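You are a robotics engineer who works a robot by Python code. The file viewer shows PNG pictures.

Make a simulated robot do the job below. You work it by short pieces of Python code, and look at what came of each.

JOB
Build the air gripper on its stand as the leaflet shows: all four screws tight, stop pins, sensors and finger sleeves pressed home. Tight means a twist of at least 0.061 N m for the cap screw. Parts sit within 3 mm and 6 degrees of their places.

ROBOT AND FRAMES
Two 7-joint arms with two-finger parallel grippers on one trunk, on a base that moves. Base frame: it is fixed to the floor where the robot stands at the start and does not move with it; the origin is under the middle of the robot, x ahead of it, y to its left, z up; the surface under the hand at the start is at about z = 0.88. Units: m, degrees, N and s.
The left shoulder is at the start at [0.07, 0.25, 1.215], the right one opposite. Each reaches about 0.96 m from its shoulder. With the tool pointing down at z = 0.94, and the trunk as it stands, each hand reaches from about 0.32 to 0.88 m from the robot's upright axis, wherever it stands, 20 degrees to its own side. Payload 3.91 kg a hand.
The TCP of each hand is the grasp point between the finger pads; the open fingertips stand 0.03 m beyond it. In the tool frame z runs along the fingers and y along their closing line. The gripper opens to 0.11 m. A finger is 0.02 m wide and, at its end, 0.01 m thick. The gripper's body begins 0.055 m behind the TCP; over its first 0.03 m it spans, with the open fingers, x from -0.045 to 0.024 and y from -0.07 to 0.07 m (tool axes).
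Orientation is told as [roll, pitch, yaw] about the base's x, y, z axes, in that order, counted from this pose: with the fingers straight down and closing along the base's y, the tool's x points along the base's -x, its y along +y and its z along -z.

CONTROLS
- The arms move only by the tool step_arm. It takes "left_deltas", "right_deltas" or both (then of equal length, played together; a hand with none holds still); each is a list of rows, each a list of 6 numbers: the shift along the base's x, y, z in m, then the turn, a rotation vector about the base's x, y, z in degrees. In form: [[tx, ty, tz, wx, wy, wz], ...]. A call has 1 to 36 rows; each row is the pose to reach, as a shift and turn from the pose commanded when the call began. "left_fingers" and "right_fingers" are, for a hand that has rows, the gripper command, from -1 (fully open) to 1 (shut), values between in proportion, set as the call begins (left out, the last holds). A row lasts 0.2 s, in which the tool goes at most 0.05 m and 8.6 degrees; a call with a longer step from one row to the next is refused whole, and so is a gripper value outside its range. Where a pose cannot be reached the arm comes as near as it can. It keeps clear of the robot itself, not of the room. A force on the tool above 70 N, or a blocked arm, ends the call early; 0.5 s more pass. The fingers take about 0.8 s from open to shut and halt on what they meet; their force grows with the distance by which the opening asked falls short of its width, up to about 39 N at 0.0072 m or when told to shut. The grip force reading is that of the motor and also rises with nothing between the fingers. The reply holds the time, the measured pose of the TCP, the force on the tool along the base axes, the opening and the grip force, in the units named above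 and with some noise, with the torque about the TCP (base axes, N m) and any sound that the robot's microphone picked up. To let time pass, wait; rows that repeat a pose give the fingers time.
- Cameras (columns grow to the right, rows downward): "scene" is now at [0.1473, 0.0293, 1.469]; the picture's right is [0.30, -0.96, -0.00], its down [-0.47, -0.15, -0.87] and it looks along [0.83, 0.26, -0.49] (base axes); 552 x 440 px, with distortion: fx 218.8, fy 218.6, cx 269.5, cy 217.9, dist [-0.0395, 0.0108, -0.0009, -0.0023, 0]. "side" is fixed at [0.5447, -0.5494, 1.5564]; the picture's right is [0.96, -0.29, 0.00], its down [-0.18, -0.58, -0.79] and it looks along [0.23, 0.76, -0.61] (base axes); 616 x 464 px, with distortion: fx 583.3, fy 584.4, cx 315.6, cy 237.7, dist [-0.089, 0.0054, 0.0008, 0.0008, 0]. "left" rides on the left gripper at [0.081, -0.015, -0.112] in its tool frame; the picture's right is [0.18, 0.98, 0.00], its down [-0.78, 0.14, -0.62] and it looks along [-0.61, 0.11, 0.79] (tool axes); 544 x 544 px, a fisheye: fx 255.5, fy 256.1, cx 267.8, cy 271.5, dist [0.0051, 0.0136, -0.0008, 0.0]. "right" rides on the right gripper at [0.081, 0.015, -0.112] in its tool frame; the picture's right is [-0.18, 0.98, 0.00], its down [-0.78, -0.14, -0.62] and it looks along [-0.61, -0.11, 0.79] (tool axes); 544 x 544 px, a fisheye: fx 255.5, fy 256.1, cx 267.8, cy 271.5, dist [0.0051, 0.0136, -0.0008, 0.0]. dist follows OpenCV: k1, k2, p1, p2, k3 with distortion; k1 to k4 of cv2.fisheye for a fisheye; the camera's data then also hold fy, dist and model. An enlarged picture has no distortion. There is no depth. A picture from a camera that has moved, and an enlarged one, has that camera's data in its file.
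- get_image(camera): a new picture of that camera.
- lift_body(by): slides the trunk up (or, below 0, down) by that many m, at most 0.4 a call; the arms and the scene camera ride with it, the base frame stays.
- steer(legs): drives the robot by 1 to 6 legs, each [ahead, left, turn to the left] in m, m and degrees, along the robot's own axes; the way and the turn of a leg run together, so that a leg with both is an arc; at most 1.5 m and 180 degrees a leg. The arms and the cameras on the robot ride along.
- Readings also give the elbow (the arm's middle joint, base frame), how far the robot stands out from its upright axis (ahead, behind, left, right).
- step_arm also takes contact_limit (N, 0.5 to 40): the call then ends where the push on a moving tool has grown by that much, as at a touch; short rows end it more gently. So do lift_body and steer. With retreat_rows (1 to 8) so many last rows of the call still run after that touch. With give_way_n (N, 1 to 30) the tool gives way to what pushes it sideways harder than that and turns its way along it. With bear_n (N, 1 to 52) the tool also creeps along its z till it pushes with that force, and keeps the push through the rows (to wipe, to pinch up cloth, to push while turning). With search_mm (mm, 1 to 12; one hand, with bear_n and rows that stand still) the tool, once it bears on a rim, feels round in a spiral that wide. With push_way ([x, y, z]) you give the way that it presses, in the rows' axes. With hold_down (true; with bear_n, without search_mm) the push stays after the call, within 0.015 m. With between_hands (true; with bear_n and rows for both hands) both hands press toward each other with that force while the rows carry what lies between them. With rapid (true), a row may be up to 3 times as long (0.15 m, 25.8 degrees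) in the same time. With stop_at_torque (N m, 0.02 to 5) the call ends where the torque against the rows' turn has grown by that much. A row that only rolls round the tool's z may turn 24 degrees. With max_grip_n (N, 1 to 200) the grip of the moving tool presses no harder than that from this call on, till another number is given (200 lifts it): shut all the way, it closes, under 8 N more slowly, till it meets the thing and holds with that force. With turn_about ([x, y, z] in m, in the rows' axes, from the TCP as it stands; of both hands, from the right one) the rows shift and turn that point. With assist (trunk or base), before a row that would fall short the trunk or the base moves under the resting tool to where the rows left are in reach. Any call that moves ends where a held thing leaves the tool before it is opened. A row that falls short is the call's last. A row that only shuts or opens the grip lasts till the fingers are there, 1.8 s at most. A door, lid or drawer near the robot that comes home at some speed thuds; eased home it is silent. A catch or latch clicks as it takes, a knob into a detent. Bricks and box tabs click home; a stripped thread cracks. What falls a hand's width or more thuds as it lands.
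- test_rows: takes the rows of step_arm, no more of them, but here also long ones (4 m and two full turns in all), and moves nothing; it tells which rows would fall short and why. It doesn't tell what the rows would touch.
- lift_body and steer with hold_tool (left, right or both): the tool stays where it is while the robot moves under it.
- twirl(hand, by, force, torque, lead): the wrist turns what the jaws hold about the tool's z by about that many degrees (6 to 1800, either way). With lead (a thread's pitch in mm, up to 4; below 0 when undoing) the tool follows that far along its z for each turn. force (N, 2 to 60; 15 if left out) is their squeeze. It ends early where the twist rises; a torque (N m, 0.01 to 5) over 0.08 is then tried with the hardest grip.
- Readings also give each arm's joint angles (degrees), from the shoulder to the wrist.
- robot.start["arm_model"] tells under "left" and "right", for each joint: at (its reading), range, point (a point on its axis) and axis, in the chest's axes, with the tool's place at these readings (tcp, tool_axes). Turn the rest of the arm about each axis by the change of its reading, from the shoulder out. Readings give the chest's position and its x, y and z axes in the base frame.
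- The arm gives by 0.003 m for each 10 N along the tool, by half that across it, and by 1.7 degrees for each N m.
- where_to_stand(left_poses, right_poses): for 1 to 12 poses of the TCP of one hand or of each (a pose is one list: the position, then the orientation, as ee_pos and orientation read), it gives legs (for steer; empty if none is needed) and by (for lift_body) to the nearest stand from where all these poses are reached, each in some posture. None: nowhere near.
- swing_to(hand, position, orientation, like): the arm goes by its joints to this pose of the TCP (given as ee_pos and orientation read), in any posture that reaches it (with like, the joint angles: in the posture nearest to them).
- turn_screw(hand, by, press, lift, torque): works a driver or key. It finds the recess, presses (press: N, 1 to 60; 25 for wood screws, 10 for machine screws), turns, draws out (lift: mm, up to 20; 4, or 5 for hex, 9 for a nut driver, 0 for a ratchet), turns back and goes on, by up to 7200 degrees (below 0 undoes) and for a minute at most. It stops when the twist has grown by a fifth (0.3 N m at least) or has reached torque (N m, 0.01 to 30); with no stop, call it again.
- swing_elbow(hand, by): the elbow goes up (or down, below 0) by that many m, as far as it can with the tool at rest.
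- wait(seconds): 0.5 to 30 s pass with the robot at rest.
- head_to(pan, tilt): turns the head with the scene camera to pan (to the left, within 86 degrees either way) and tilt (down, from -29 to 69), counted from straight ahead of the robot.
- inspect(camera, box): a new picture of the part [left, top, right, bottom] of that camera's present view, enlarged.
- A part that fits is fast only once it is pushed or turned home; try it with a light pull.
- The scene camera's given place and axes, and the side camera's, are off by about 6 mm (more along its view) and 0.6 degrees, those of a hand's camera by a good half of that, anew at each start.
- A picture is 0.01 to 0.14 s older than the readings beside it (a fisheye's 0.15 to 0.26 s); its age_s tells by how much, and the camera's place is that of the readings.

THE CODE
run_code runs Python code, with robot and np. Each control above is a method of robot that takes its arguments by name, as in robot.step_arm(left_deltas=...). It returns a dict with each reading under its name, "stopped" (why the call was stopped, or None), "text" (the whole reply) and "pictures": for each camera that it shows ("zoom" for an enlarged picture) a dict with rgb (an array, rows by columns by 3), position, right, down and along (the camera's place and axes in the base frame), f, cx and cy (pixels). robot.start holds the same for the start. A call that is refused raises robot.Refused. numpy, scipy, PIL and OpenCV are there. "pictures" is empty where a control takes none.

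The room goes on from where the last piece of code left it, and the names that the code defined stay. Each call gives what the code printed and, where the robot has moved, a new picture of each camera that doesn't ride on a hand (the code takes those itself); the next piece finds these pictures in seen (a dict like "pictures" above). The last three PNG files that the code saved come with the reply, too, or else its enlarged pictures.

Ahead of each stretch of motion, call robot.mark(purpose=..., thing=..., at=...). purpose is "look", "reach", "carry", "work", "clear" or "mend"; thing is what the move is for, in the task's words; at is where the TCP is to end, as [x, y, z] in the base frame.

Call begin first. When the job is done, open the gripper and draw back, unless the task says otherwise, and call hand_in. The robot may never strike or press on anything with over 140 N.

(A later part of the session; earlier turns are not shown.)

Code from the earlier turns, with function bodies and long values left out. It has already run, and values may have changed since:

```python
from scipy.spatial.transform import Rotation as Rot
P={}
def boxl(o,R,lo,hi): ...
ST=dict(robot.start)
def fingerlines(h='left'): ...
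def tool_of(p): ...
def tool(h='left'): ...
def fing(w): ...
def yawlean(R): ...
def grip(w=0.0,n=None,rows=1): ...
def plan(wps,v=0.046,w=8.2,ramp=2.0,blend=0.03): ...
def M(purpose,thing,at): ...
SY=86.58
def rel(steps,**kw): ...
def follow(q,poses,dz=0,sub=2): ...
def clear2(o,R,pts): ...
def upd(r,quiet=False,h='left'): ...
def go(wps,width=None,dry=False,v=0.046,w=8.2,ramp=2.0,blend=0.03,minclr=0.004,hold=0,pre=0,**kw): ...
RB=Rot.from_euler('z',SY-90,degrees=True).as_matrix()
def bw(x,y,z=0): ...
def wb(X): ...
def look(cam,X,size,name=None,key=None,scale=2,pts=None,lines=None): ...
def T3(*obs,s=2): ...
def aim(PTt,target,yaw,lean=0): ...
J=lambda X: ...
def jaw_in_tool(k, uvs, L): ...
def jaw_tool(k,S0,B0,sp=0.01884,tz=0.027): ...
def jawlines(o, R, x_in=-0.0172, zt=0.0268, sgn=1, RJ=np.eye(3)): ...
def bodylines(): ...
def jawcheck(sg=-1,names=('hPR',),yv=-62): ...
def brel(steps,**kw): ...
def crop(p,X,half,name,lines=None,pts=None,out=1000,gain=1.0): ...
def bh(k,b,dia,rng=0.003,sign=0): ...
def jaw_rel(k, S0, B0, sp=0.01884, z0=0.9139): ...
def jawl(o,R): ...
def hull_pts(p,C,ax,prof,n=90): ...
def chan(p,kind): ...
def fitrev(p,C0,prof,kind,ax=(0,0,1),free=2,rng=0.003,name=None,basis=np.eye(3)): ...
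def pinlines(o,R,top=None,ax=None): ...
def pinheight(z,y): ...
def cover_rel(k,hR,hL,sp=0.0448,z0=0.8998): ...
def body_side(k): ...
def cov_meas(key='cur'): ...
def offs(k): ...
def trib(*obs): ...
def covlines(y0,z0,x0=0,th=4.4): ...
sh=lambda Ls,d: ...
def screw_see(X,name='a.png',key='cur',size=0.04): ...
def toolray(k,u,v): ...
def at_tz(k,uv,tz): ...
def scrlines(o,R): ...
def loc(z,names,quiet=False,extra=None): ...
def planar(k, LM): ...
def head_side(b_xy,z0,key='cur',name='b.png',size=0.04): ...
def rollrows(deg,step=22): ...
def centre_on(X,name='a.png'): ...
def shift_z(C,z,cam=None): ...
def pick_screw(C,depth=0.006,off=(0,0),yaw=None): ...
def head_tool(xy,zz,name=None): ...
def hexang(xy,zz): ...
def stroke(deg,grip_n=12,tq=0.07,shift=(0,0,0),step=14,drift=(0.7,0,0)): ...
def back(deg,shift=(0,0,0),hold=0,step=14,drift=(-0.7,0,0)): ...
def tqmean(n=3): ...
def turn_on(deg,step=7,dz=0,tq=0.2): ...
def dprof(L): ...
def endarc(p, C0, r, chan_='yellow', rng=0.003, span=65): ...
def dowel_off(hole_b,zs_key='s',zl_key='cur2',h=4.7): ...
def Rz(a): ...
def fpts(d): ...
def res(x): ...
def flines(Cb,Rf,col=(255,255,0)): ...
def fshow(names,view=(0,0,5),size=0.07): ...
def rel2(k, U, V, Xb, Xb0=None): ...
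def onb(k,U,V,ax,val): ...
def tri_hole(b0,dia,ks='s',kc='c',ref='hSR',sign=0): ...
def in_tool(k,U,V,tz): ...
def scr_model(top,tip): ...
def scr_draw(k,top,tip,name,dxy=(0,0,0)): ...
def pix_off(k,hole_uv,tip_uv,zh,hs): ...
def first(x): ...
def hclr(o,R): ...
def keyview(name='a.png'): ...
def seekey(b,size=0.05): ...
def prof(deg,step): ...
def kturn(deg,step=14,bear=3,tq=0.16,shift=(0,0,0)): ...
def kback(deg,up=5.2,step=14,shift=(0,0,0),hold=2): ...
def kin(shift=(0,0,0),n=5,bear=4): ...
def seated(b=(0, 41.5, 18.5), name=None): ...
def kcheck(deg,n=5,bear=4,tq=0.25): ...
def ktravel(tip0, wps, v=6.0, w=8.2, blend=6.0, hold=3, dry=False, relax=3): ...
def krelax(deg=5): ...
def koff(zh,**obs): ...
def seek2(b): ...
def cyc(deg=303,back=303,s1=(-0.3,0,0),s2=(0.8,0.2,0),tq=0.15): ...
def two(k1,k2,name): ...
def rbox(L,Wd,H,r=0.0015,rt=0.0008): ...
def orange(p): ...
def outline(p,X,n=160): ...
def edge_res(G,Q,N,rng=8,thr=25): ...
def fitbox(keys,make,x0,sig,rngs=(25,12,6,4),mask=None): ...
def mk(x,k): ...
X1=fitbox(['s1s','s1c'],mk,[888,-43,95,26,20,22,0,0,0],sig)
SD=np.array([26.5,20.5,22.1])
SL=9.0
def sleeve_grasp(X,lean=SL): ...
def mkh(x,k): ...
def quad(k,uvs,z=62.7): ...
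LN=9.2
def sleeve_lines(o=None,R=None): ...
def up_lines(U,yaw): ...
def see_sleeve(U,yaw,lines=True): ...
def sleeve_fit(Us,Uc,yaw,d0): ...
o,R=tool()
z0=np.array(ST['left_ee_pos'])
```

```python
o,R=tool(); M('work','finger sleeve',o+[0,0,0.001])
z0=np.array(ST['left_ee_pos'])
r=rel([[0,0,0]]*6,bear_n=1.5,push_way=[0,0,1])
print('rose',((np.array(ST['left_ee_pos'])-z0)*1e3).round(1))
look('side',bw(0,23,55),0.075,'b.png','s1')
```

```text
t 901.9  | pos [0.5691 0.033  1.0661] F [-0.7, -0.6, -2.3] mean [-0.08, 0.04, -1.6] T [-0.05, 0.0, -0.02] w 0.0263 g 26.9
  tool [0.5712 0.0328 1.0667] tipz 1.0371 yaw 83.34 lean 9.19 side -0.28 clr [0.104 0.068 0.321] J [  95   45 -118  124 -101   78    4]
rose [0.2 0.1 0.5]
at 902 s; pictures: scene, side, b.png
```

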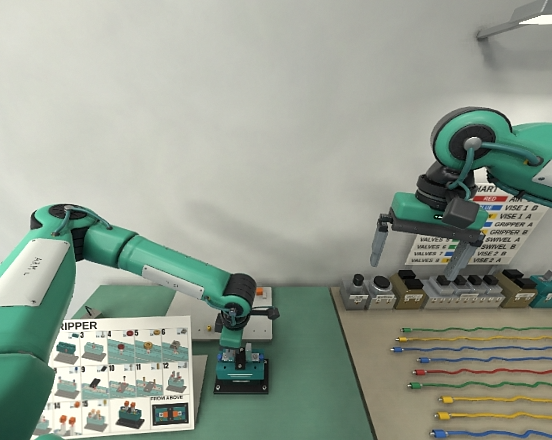

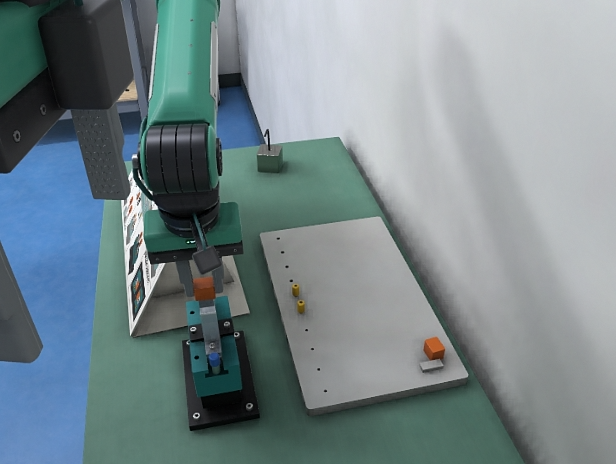

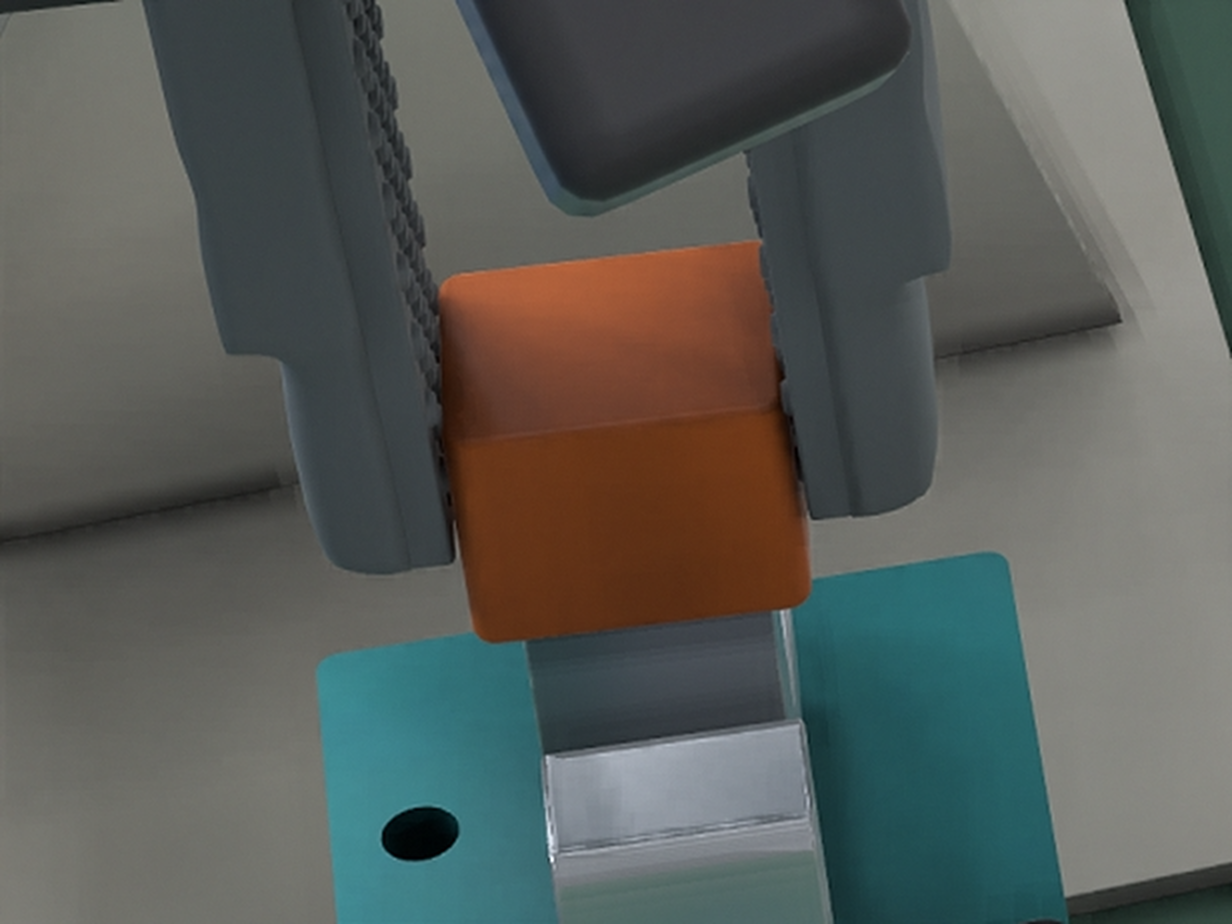

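```python
for uvs,uvc in (((233,582),(1451,497)),((527,529),(1454,365)),((574,628),(1526,365)),((281,685),(1524,497))):
    print(T3(('s1s',*uvs),('s1c',uvc[0]-924,uvc[1]),s=1.5))
g1,y1,R1=sleeve_grasp(X1); g1=g1+[0,0,0.001]; print(g1,y1)
o,R=tool()
wps=[(o-0.03*R[:,2],83.3,LN),(np.array([0.74,-0.02,1.07]),40,SL),(g1-0.06*R1[:,2],y1,SL),(g1-0.022*R1[:,2],y1,SL)]
go(wps,dry=True,v=0.034,ramp=3,blend=[0.008,0.08,0.03])
rows,poses,q=plan(wps+[(g1,y1,SL)],0.04,8.2,2,[0.008,0.08,0.03,0.001])
f=follow(ST['left_joint angles'],poses); print(f[-1][0].round(0),clear2(*poses[-1],f[-1][1]).round(3))
```

```text
(array([ 0.8531, -0.0585,  0.9019]), [np.float64(0.15), np.float64(0.15)])
(array([ 0.8852, -0.0602,  0.9011]), [np.float64(0.23), np.float64(0.23)])
(array([ 0.8835, -0.0741,  0.9021]), [np.float64(0.15), np.float64(0.15)])
(array([ 0.8521, -0.0721,  0.9021]), [np.float64(0.05), np.float64(0.05)])
[ 0.8785 -0.0448  0.9377] 3.227228421375898
rows 15 min clr arm/hand/wall [0.107 0.07  0.038] reach 0.688 joint margin [72. 48. 30. 19. 64. 36. 54.]
every row is in reach
[  79.   24. -113.   56.  -91.   57. -119.] [0.093 0.246 0.035 0.699]
at 902 s; pictures: scene, side
```

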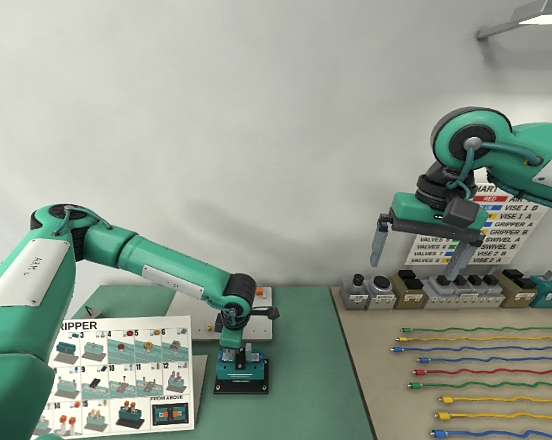

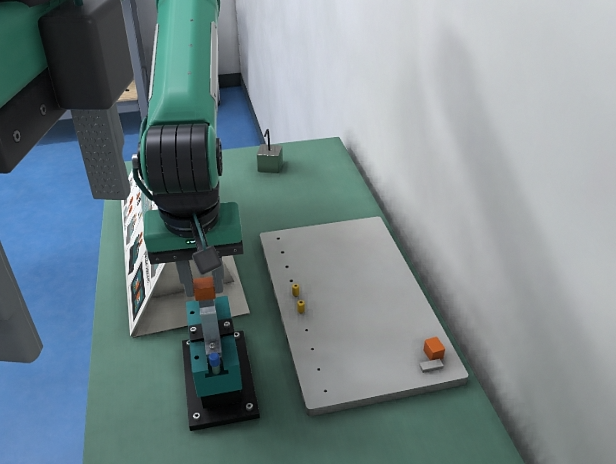

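```python
o,R=tool()
M('clear','finger sleeve',o-0.03*R[:,2])
upd(robot.step_arm(left_deltas=[[0,0,-0.0008,0,0,0]]*2,left_fingers=fing(0.042),max_grip_n=200))
o,R=tool()
M('reach','finger sleeve',g1-0.022*R1[:,2])
wps=[(o+[0,-0.002,0.038],83.3,LN),(np.array([0.74,-0.02,1.08]),40,SL),(g1-0.06*R1[:,2],y1,SL),(g1-0.022*R1[:,2],y1,SL)]
go(wps,v=0.03,ramp=3,blend=[0.008,0.08,0.03],hold=4)
C1=np.array([X1[0],X1[1],906.3])*1e-3
look('left',C1,0.09,'a.png','s1h',lines=boxl(C1,Rot.from_euler('z',X1[2],degrees=True).as_matrix(),-SD*0.5e-3,SD*0.5e-3)+fingerlines())
xh=fitbox(['s1h'],mkh,[X1[0],X1[1],906.3,X1[2],26.2,20.2,22.0],[50,50,1.0,50,0.1,0.1,0.1],rngs=(16,8,4))
o,R=tool(); print('in tool',((xh[:3]*1e-3+[0,0,0.0047]-o)@R*1e3).round(2))
look('side',bw(0,0,55),0.085,'b.png','us'); look('scene',bw(0,0,55),0.095,'c.png','uc')
```

```text
t 902.7  | pos [0.5695 0.0329 1.066 ] F [0.4, -0.1, -0.2] mean None T [0.0, -0.03, 0.0] w 0.0415 g 0.2
t 907.0  | pos [ 0.8744 -0.0443  0.9595] F [0.5, 1.0, -0.2] mean [0.0, 0.38, 0.17] T [0.03, 0.01, 0.02] w 0.0415 g 0.0
  tool [ 0.8751 -0.0442  0.9581] tipz 0.9285 yaw 3.38 lean 9.12 side 0.01 clr [0.103 0.238 0.038] J [  81   26 -112   60  -93   59 -117]
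   miss mm [ 0.05  0.82 -1.3 ]
fit [883.19 -43.96 906.32  93.06  26.17  20.23  22.01] n [158] med res px 0.15
in tool [-0.54 -0.29 47.78]
at 907 s; pictures: scene, side, a.png, b.png, c.png
```

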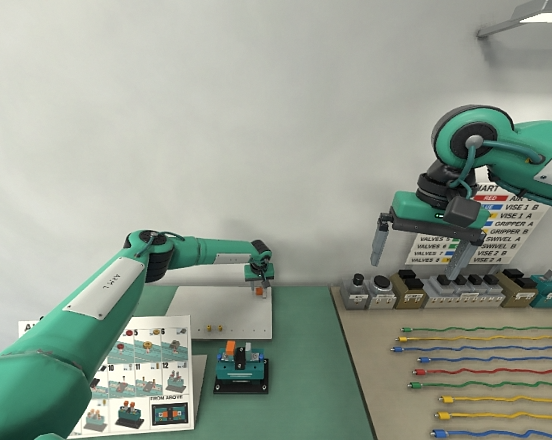

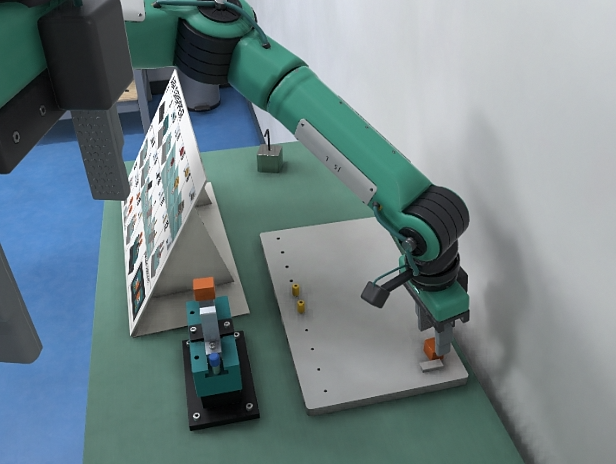

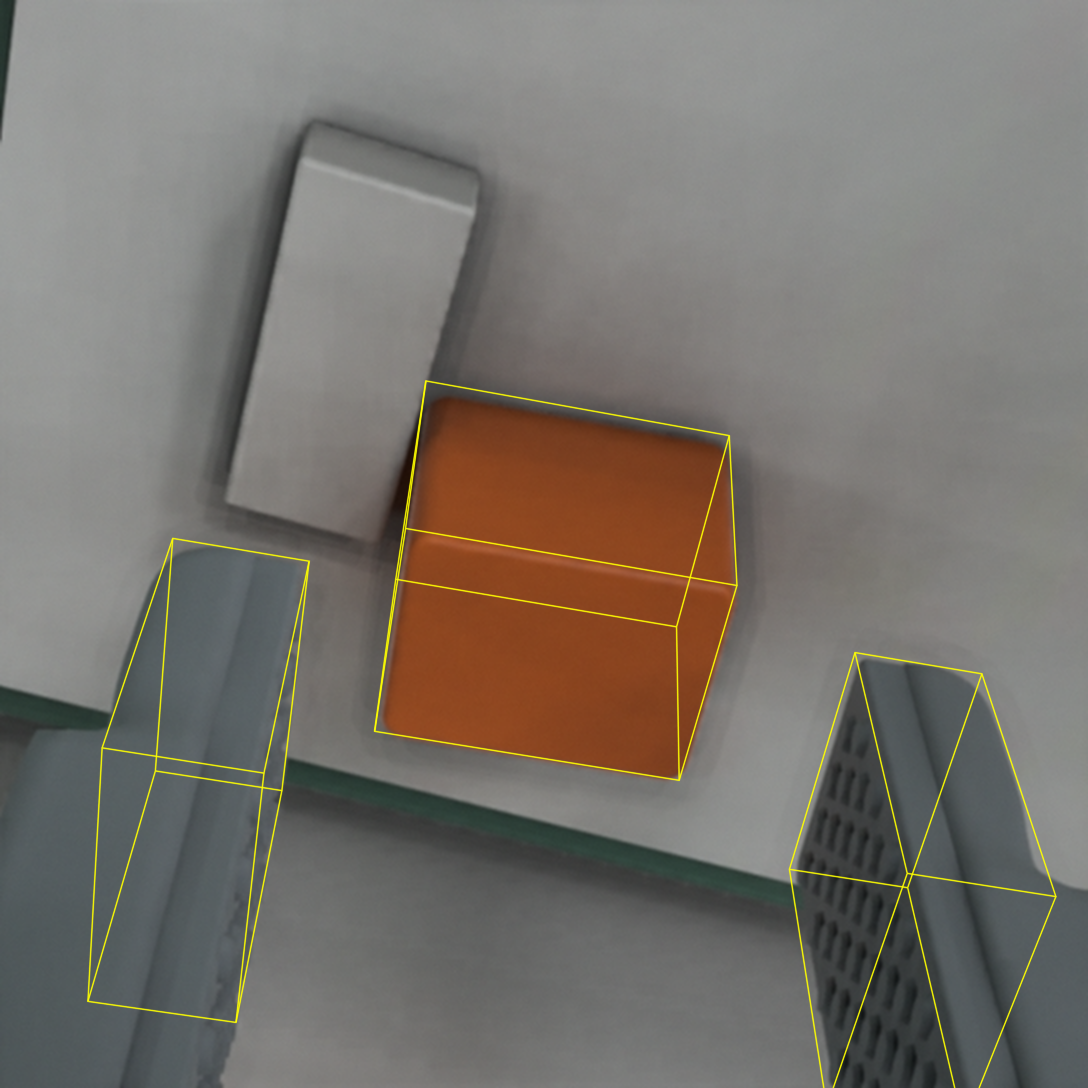

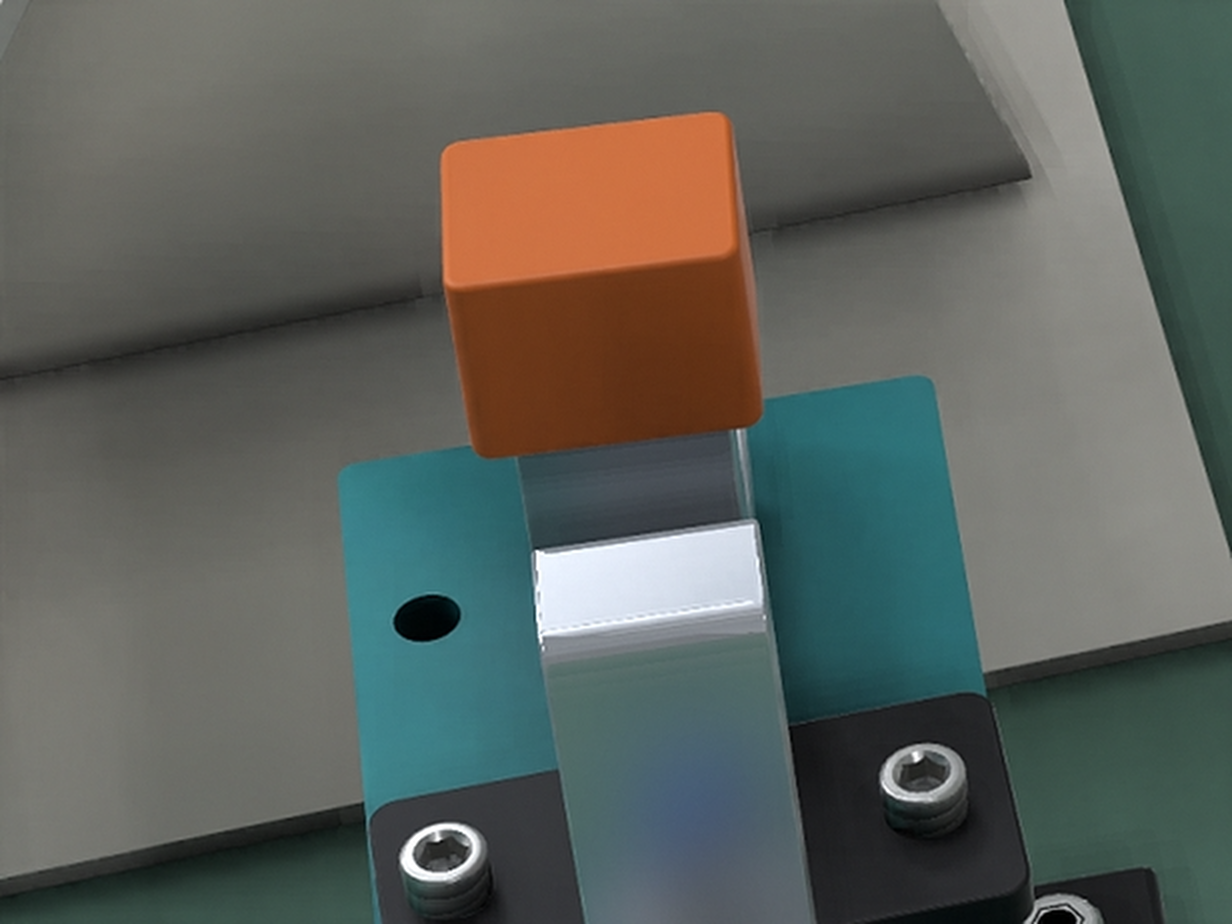

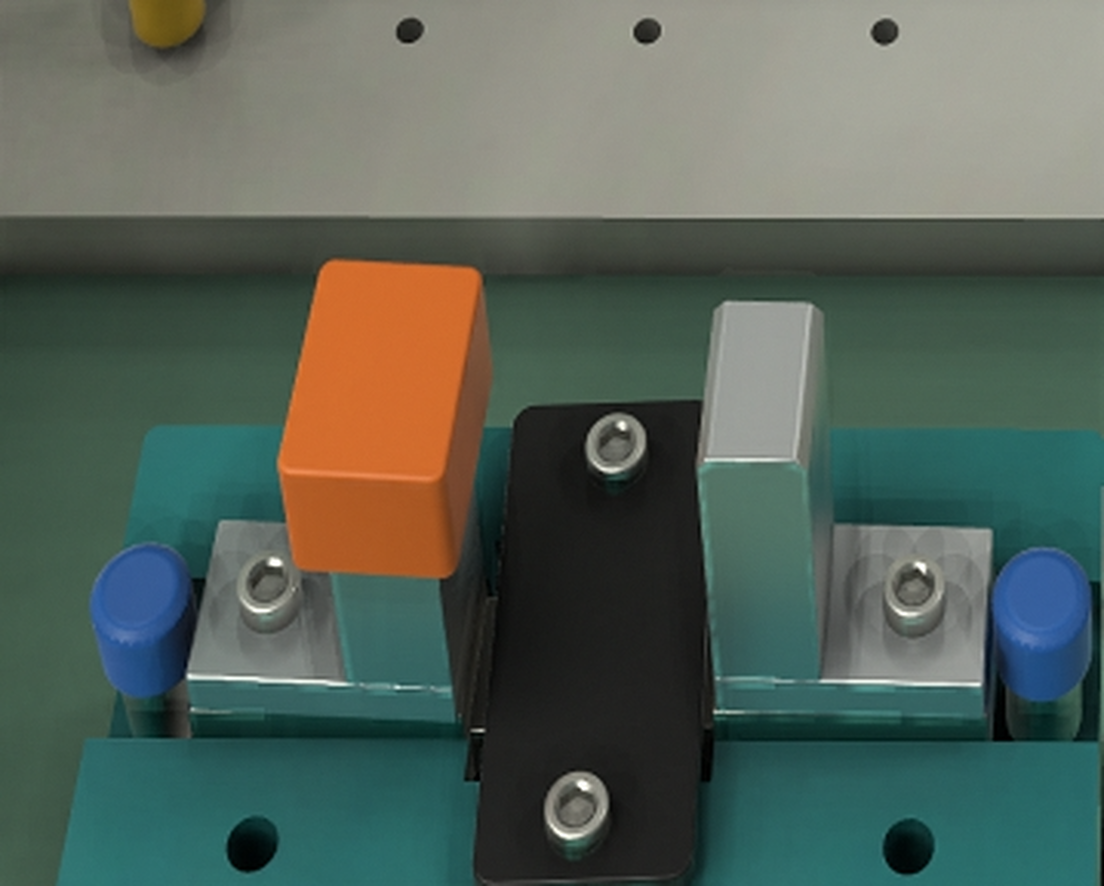

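```python
P['s']=P['us']; P['c']=P['uc']
xs=sleeve_fit((-0.42,23.54),(0.39,22.09),-3.1,(0,0,-17.5))
for nm,k,uvs in (('R side','us',[(535,551),(757,519),(762,601),(541,633)]),('R scene','uc',[(704,459),(722,302),(813,303),(798,460)])):
    Q=quad(k,uvs); e1=(Q[1]-Q[0]+Q[2]-Q[3])/2
    print(nm,Q.mean(0).round(2),'yaw',np.degrees(np.arctan2(e1[1],e1[0])).round(2))
o,R=tool(); tg=o+R@np.array([-0.0005,-0.0003,0.0213])
M('reach','finger sleeve',tg)
go([(tg,X1[2]-90,SL)],v=0.008,ramp=2,hold=2,contact_limit=6)
grip(0,30)
look('left',C1,0.07,'a.png','s1h',lines=fingerlines())
look('side',C1+[0,0,0.01],0.10,'b.png','s1s')
xh=fitbox(['s1h'],mkh,[883.2,-44,906.3,93.1,26.2,20.2,22.0],[50,50,0.7,50,0.1,0.1,0.1],rngs=(16,8,4))
o,R=tool_of(P['s1h']); SC=(xh[:3]*1e-3-o)@R; SR=R.T@Rot.from_euler('z',xh[3]-90,degrees=True).as_matrix()
print('sleeve centre in tool',(SC*1e3).round(2),'yaw diff',xh[3]-90-yawlean(R)[0],'lean',yawlean(R)[1])
```

```text
fit [  0.09   0.1  -17.69  -3.3   -1.99] n [160, 160] med res px 0.55
R side [  0.94 -23.13] yaw -1.4
R scene [  1.49 -24.56] yaw -1.38
t 909.2  | pos [ 0.8786 -0.0447  0.9378] F [-0.2, -0.5, -0.1] mean [0.16, 0.35, -0.12] T [0.03, -0.01, -0.03] w 0.0415 g 0.0
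  tool [ 0.8789 -0.0447  0.9369] tipz 0.9072 yaw 2.91 lean 8.88 side 0.13 clr [0.089 0.246 0.034] J [  79   24 -112   56  -92   58 -120]
   miss mm [-0.02 -0.43 -0.31]
t 910.3  | pos [ 0.8792 -0.0432  0.9381] F [-0.2, -0.3, 0.8] mean [-0.23, -0.03, -0.04] T [-0.04, -0.01, 0.01] w 0.0265 g 26.8
  tool [ 0.8799 -0.0425  0.9383] tipz 0.9087 yaw 2.97 lean 8.75 side 0.10 clr [0.09  0.245 0.033] J [  79   24 -112   56  -92   58 -120]
fit [883.25 -42.13 906.23  92.73  26.12  20.32  22.  ] n [156] med res px 0.13
sleeve centre in tool [ 1.54  0.15 32.22] yaw diff -0.2414759745391799 lean 8.748938657332577
at 910 s; pictures: scene, side, c.png, a.png, b.png
```

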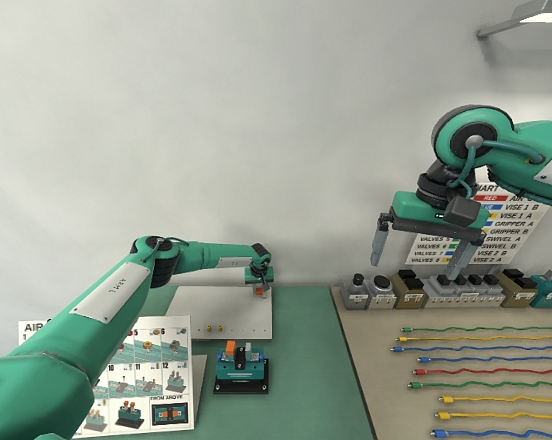

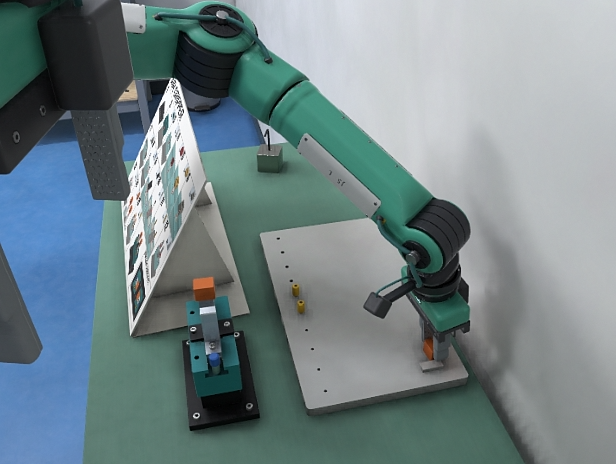

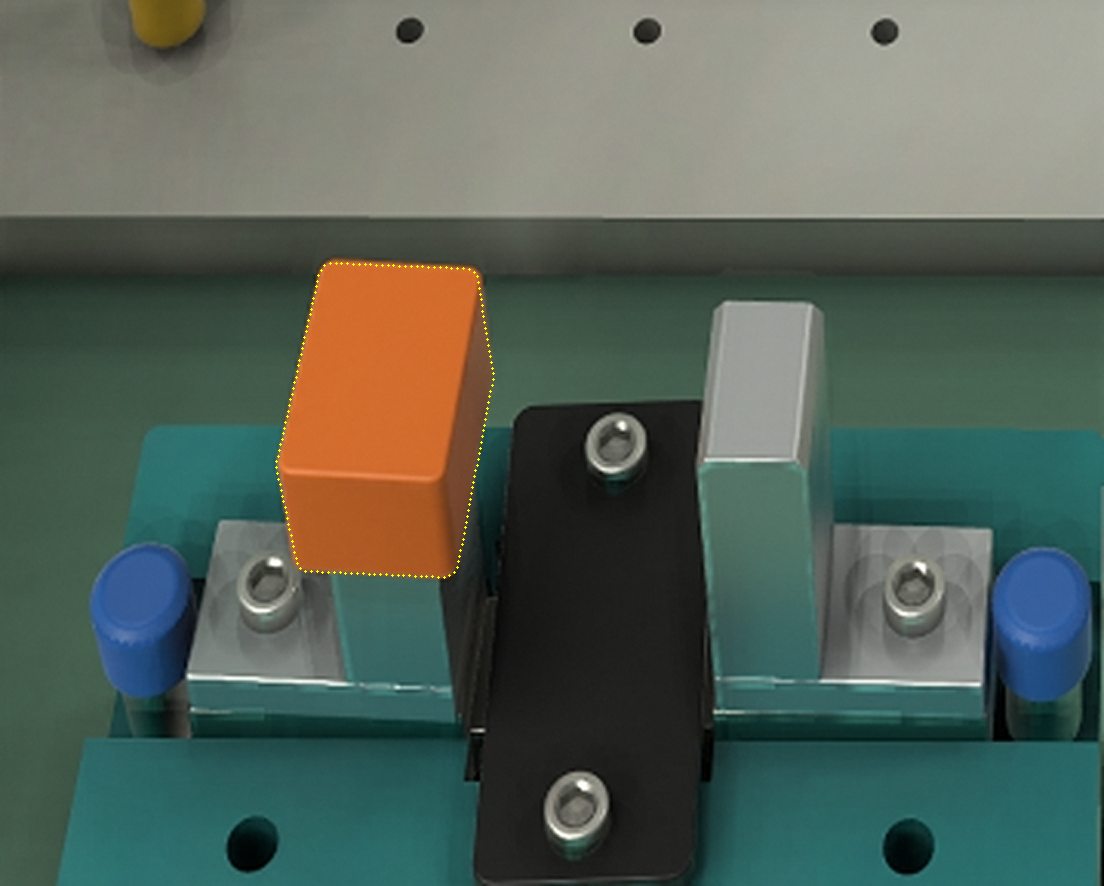

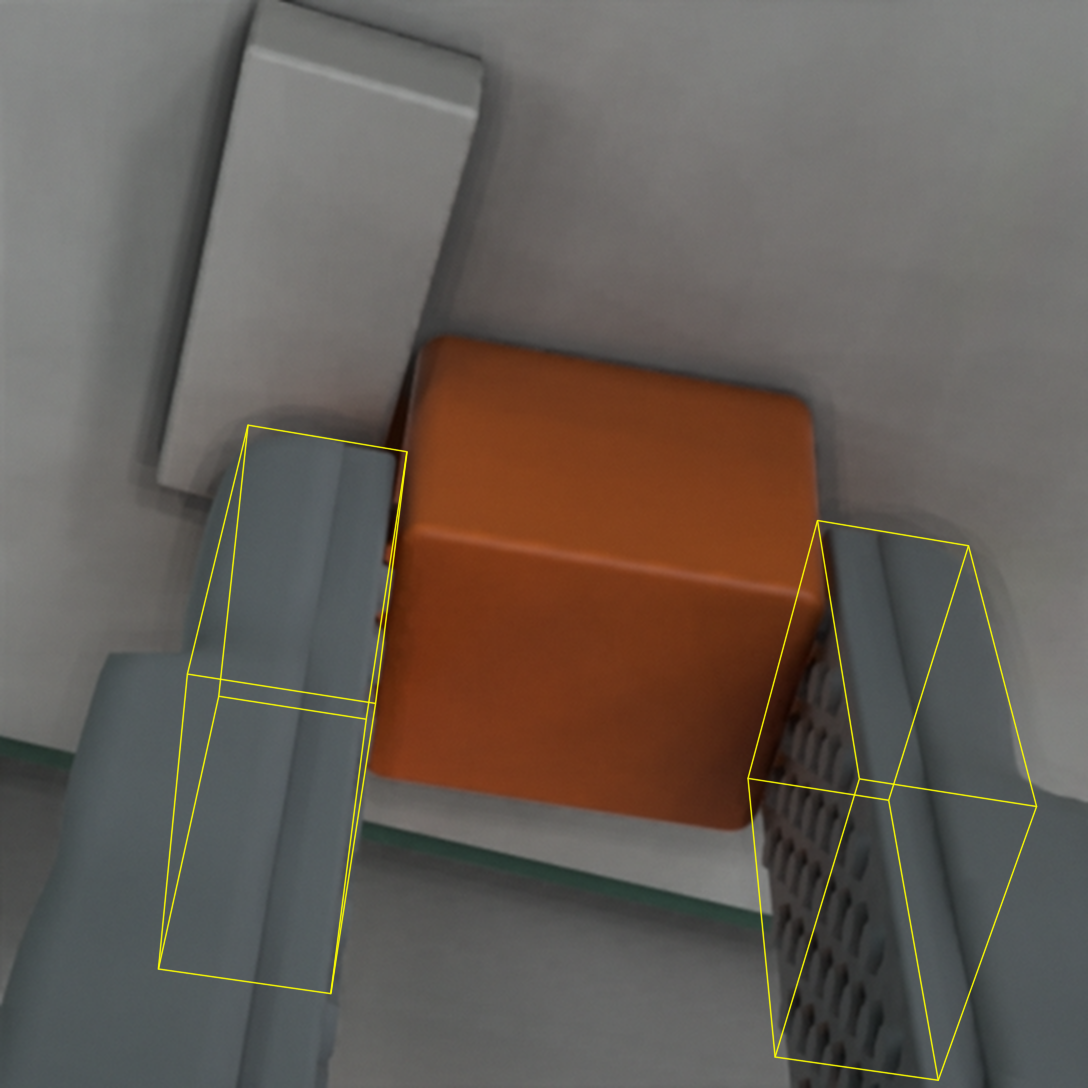

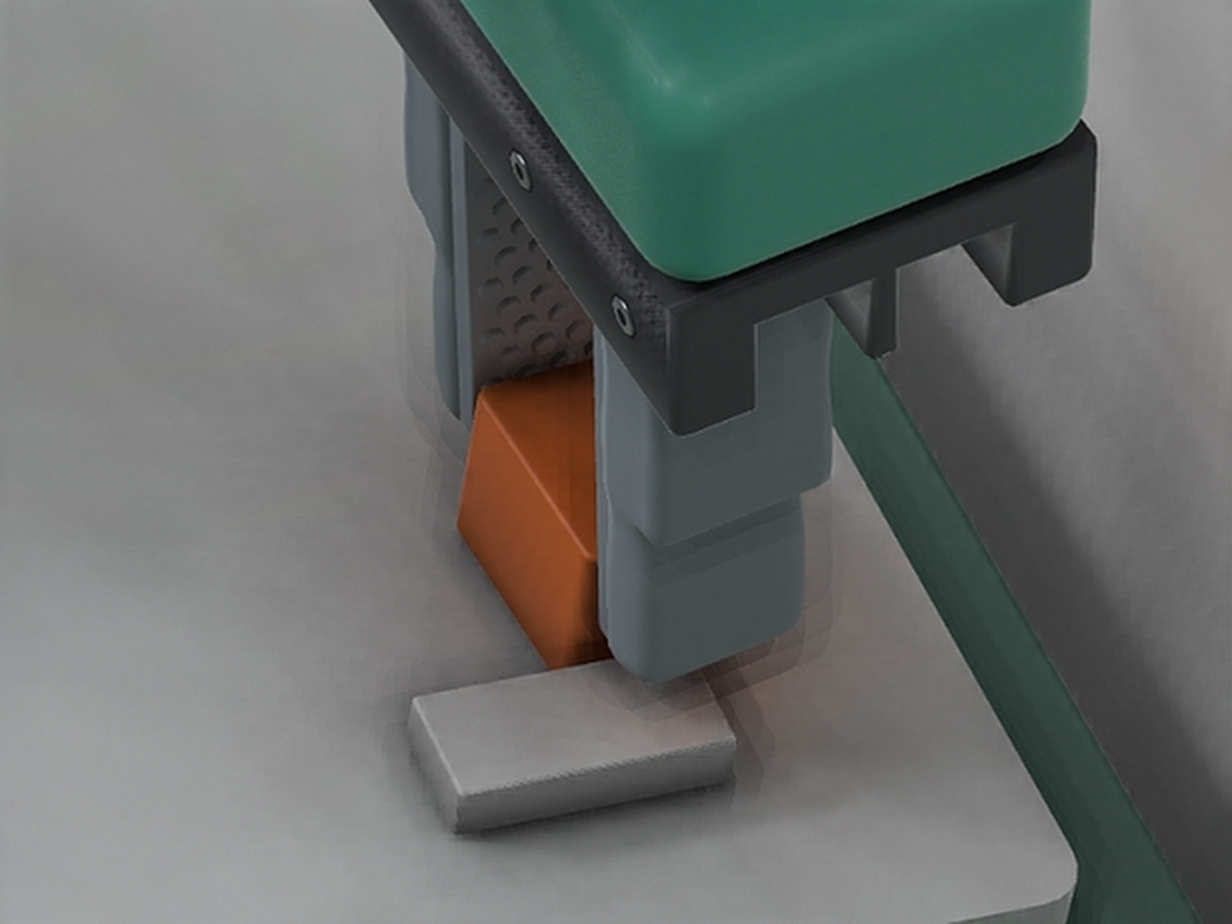

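```python
UR=np.array([0.9,-23.1,62.7]); YR=SY-1.3+0.2; LN=8.75
tg=aim(SC,bw(UR[0],UR[1]-2.6,62.7+11+6.5),YR,LN)
M('carry','finger sleeve',tg)
o,R=tool(); y,l=yawlean(R)
go([(o+[-0.003,0.001,0.025],y,l)],v=0.007,ramp=2)
wps=[(np.array([0.79,-0.03,1.06]),30,LN),(tg+[0.06,-0.003,0.03],YR-8,LN),(tg+[0,0,0.012],YR,LN),(tg,YR,LN)]
go(wps,v=0.026,ramp=3,blend=[0.06,0.04,0.008],hold=6)
see_sleeve(UR,-1.3,False)
o,R=tool(); print(wb(o+R@SC))
```

```text
t 911.9  | pos [ 0.8773 -0.0436  0.9632] F [-0.2, -0.5, -0.7] mean None T [-0.01, 0.03, 0.02] w 0.0265 g 26.9
  tool [ 0.8759 -0.0435  0.9629] tipz 0.9333 yaw 3.01 lean 8.64 side 0.10 clr [0.107 0.236 0.037] J [  82   26 -113   60  -92   59 -118]
t 916.7  | pos [ 0.5663 -0.0151  1.0919] F [0.4, -0.1, -0.5] mean [-0.19, 0.06, -0.42] T [0.01, -0.03, 0.02] w 0.0265 g 27.1
  tool [ 0.5671 -0.0164  1.09  ] tipz 1.0604 yaw 85.37 lean 8.89 side -0.28 clr [0.14  0.119 0.322] J [  96   38 -114  122  -95   79    9]
   miss mm [-1.4  -2.48 -1.63]
[ -0.1879 -28.1827  78.5754]
at 917 s; pictures: scene, side, a.png, b.png, c.png
```

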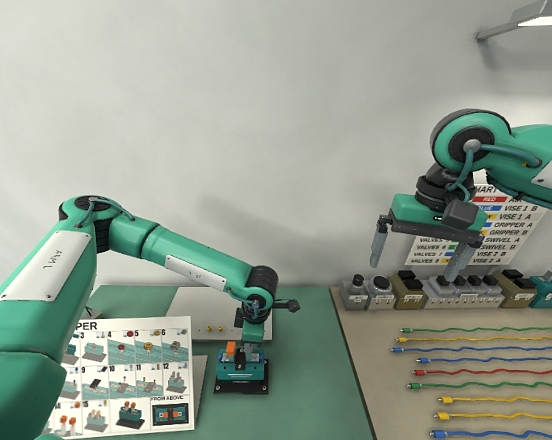

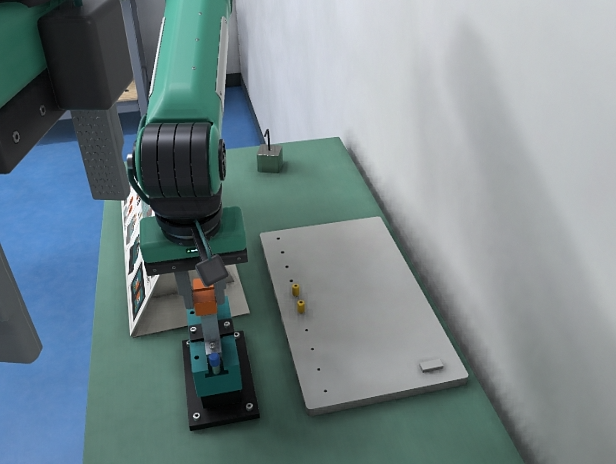

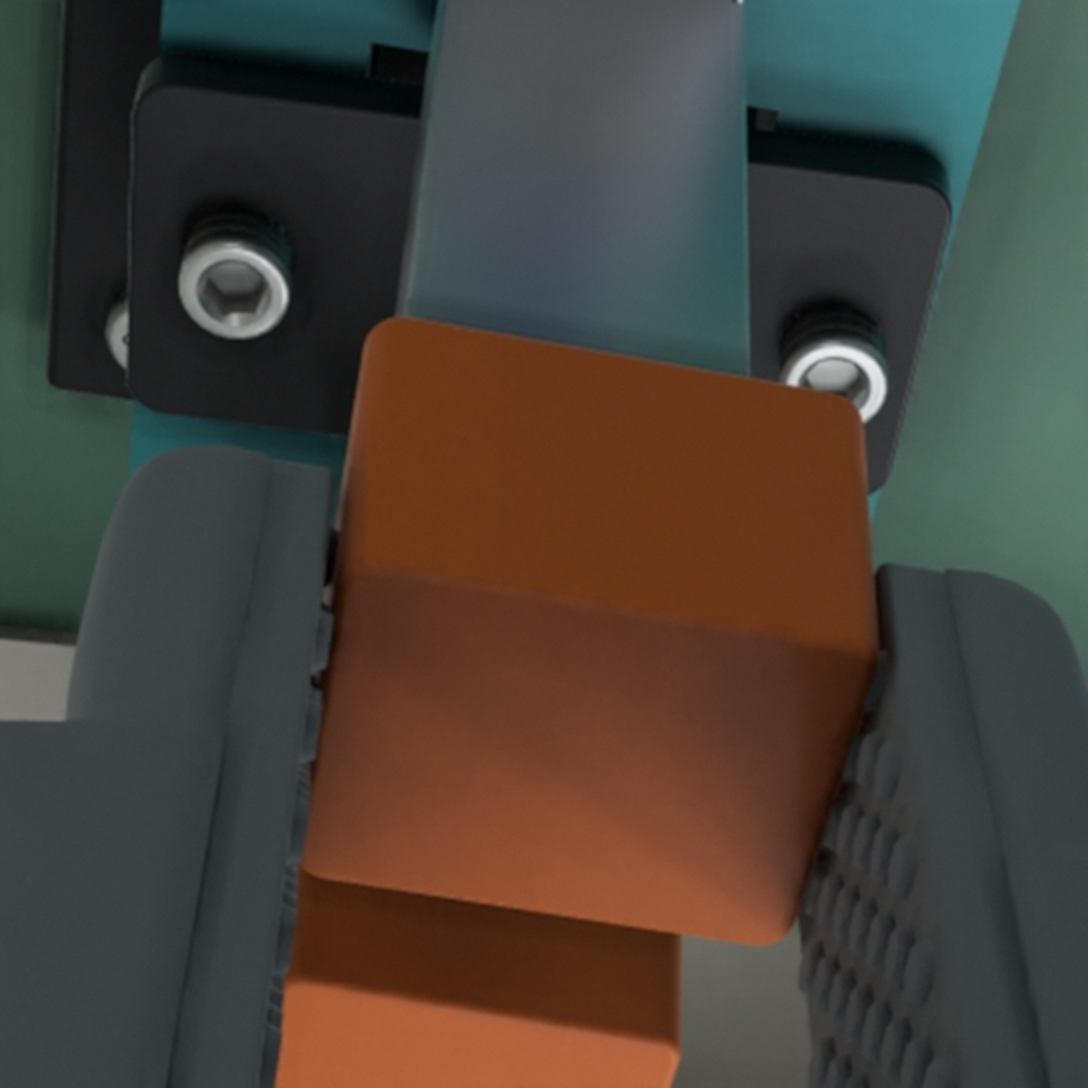

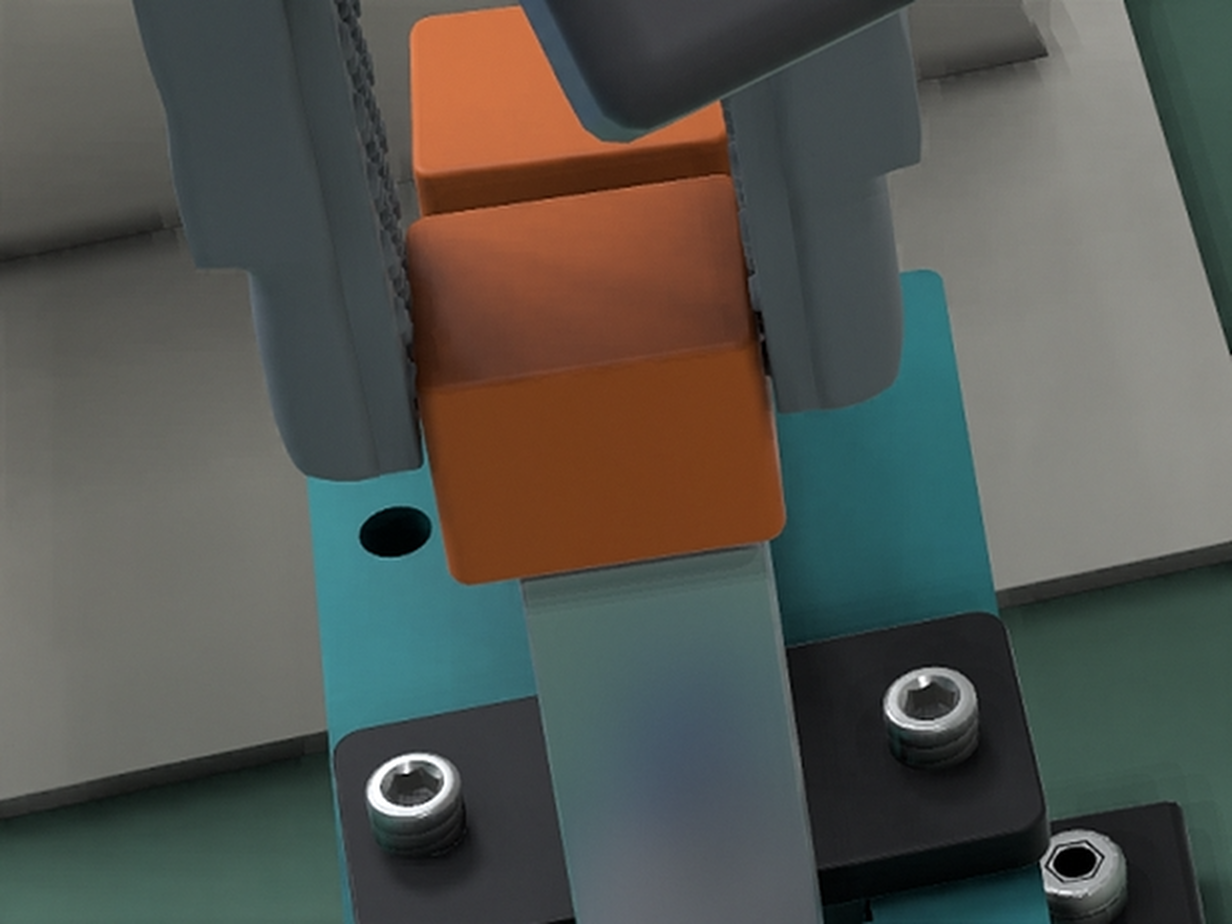

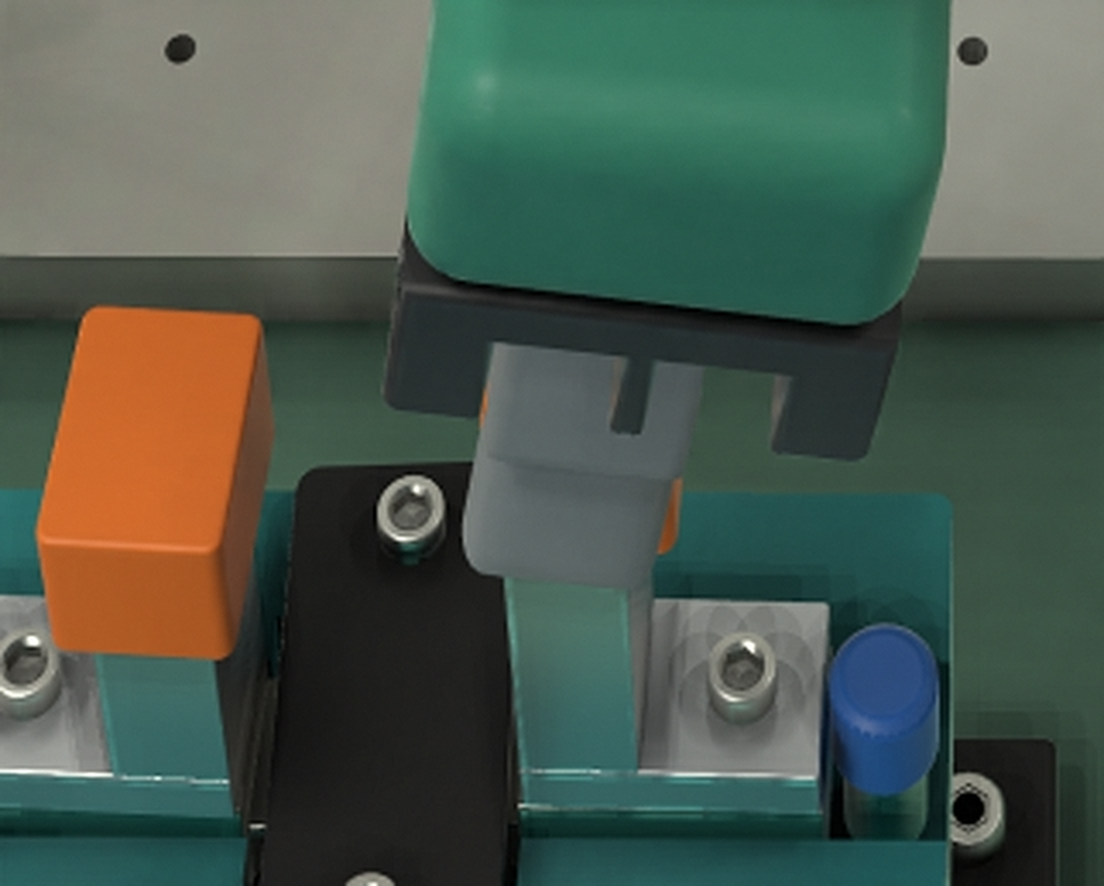

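```python
def sl_off(sa,sb,cc,Us=(0.9,-23.15),Uc=(1.5,-24.6),yaw=-1.3):
    Ry=Rot.from_euler('z',yaw,degrees=True).as_matrix()[:2,:2]; A=[];b=[]
    def line(k,uv,loc,U):
        p=[onb(k,*uv,2,62.7+h)[:2]-Ry@np.array(loc)-np.array(U) for h in (0,4)]; d=(p[1]-p[0])/4; A.extend([[1,0,-d[0]],[0,1,-d[1]]]); b.extend(p[0])
    line('s',sa,(-13.1,-10.2),Us); line('s',sb,(13.1,-10.2),Us); line('c',cc,(-13.1,-10.1),Uc)
    x=np.linalg.lstsq(np.array(A),np.array(b),rcond=None)[0]; print('sleeve - upright',x.round(2),'res',(np.array(A)@x-b).round(2))
    e=onb('s',*sb,2,62.7+x[2])-onb('s',*sa,2,62.7+x[2]); print('yaw',np.degrees(np.arctan2(e[1],e[0])).round(2)); return x
x=sl_off((452,586),(788,537),(676,555))
```

```text
sleeve - upright [-1.68 -3.18  4.67] res [ 0.22 -0.08 -0.41 -0.01  0.18  0.09]
yaw -1.4
at 917 s; pictures: none, as the robot has not moved
```

```python
d=np.array([1.7,3.2,-2.7])
M('carry','finger sleeve',tool()[0]+RB@d*1e-3)
brel([d*[0.6,0.6,0.3],d*[1,1,0.7],d,d,d])
see_sleeve(UR,-1.3,False)
```

```text
t 917.8  | pos [ 0.5669 -0.012   1.0902] F [0.1, 1.1, -0.8] mean [0.26, -0.01, -0.34] T [-0.01, -0.02, -0.02] w 0.0265 g 27.5
  tool [ 0.5679 -0.0143  1.0877] tipz 1.0581 yaw 85.59 lean 8.90 side -0.11 clr [0.138 0.116 0.322] J [  97   38 -115  121  -95   78    9]
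at 918 s; pictures: scene, side, a.png, b.png, c.png
```

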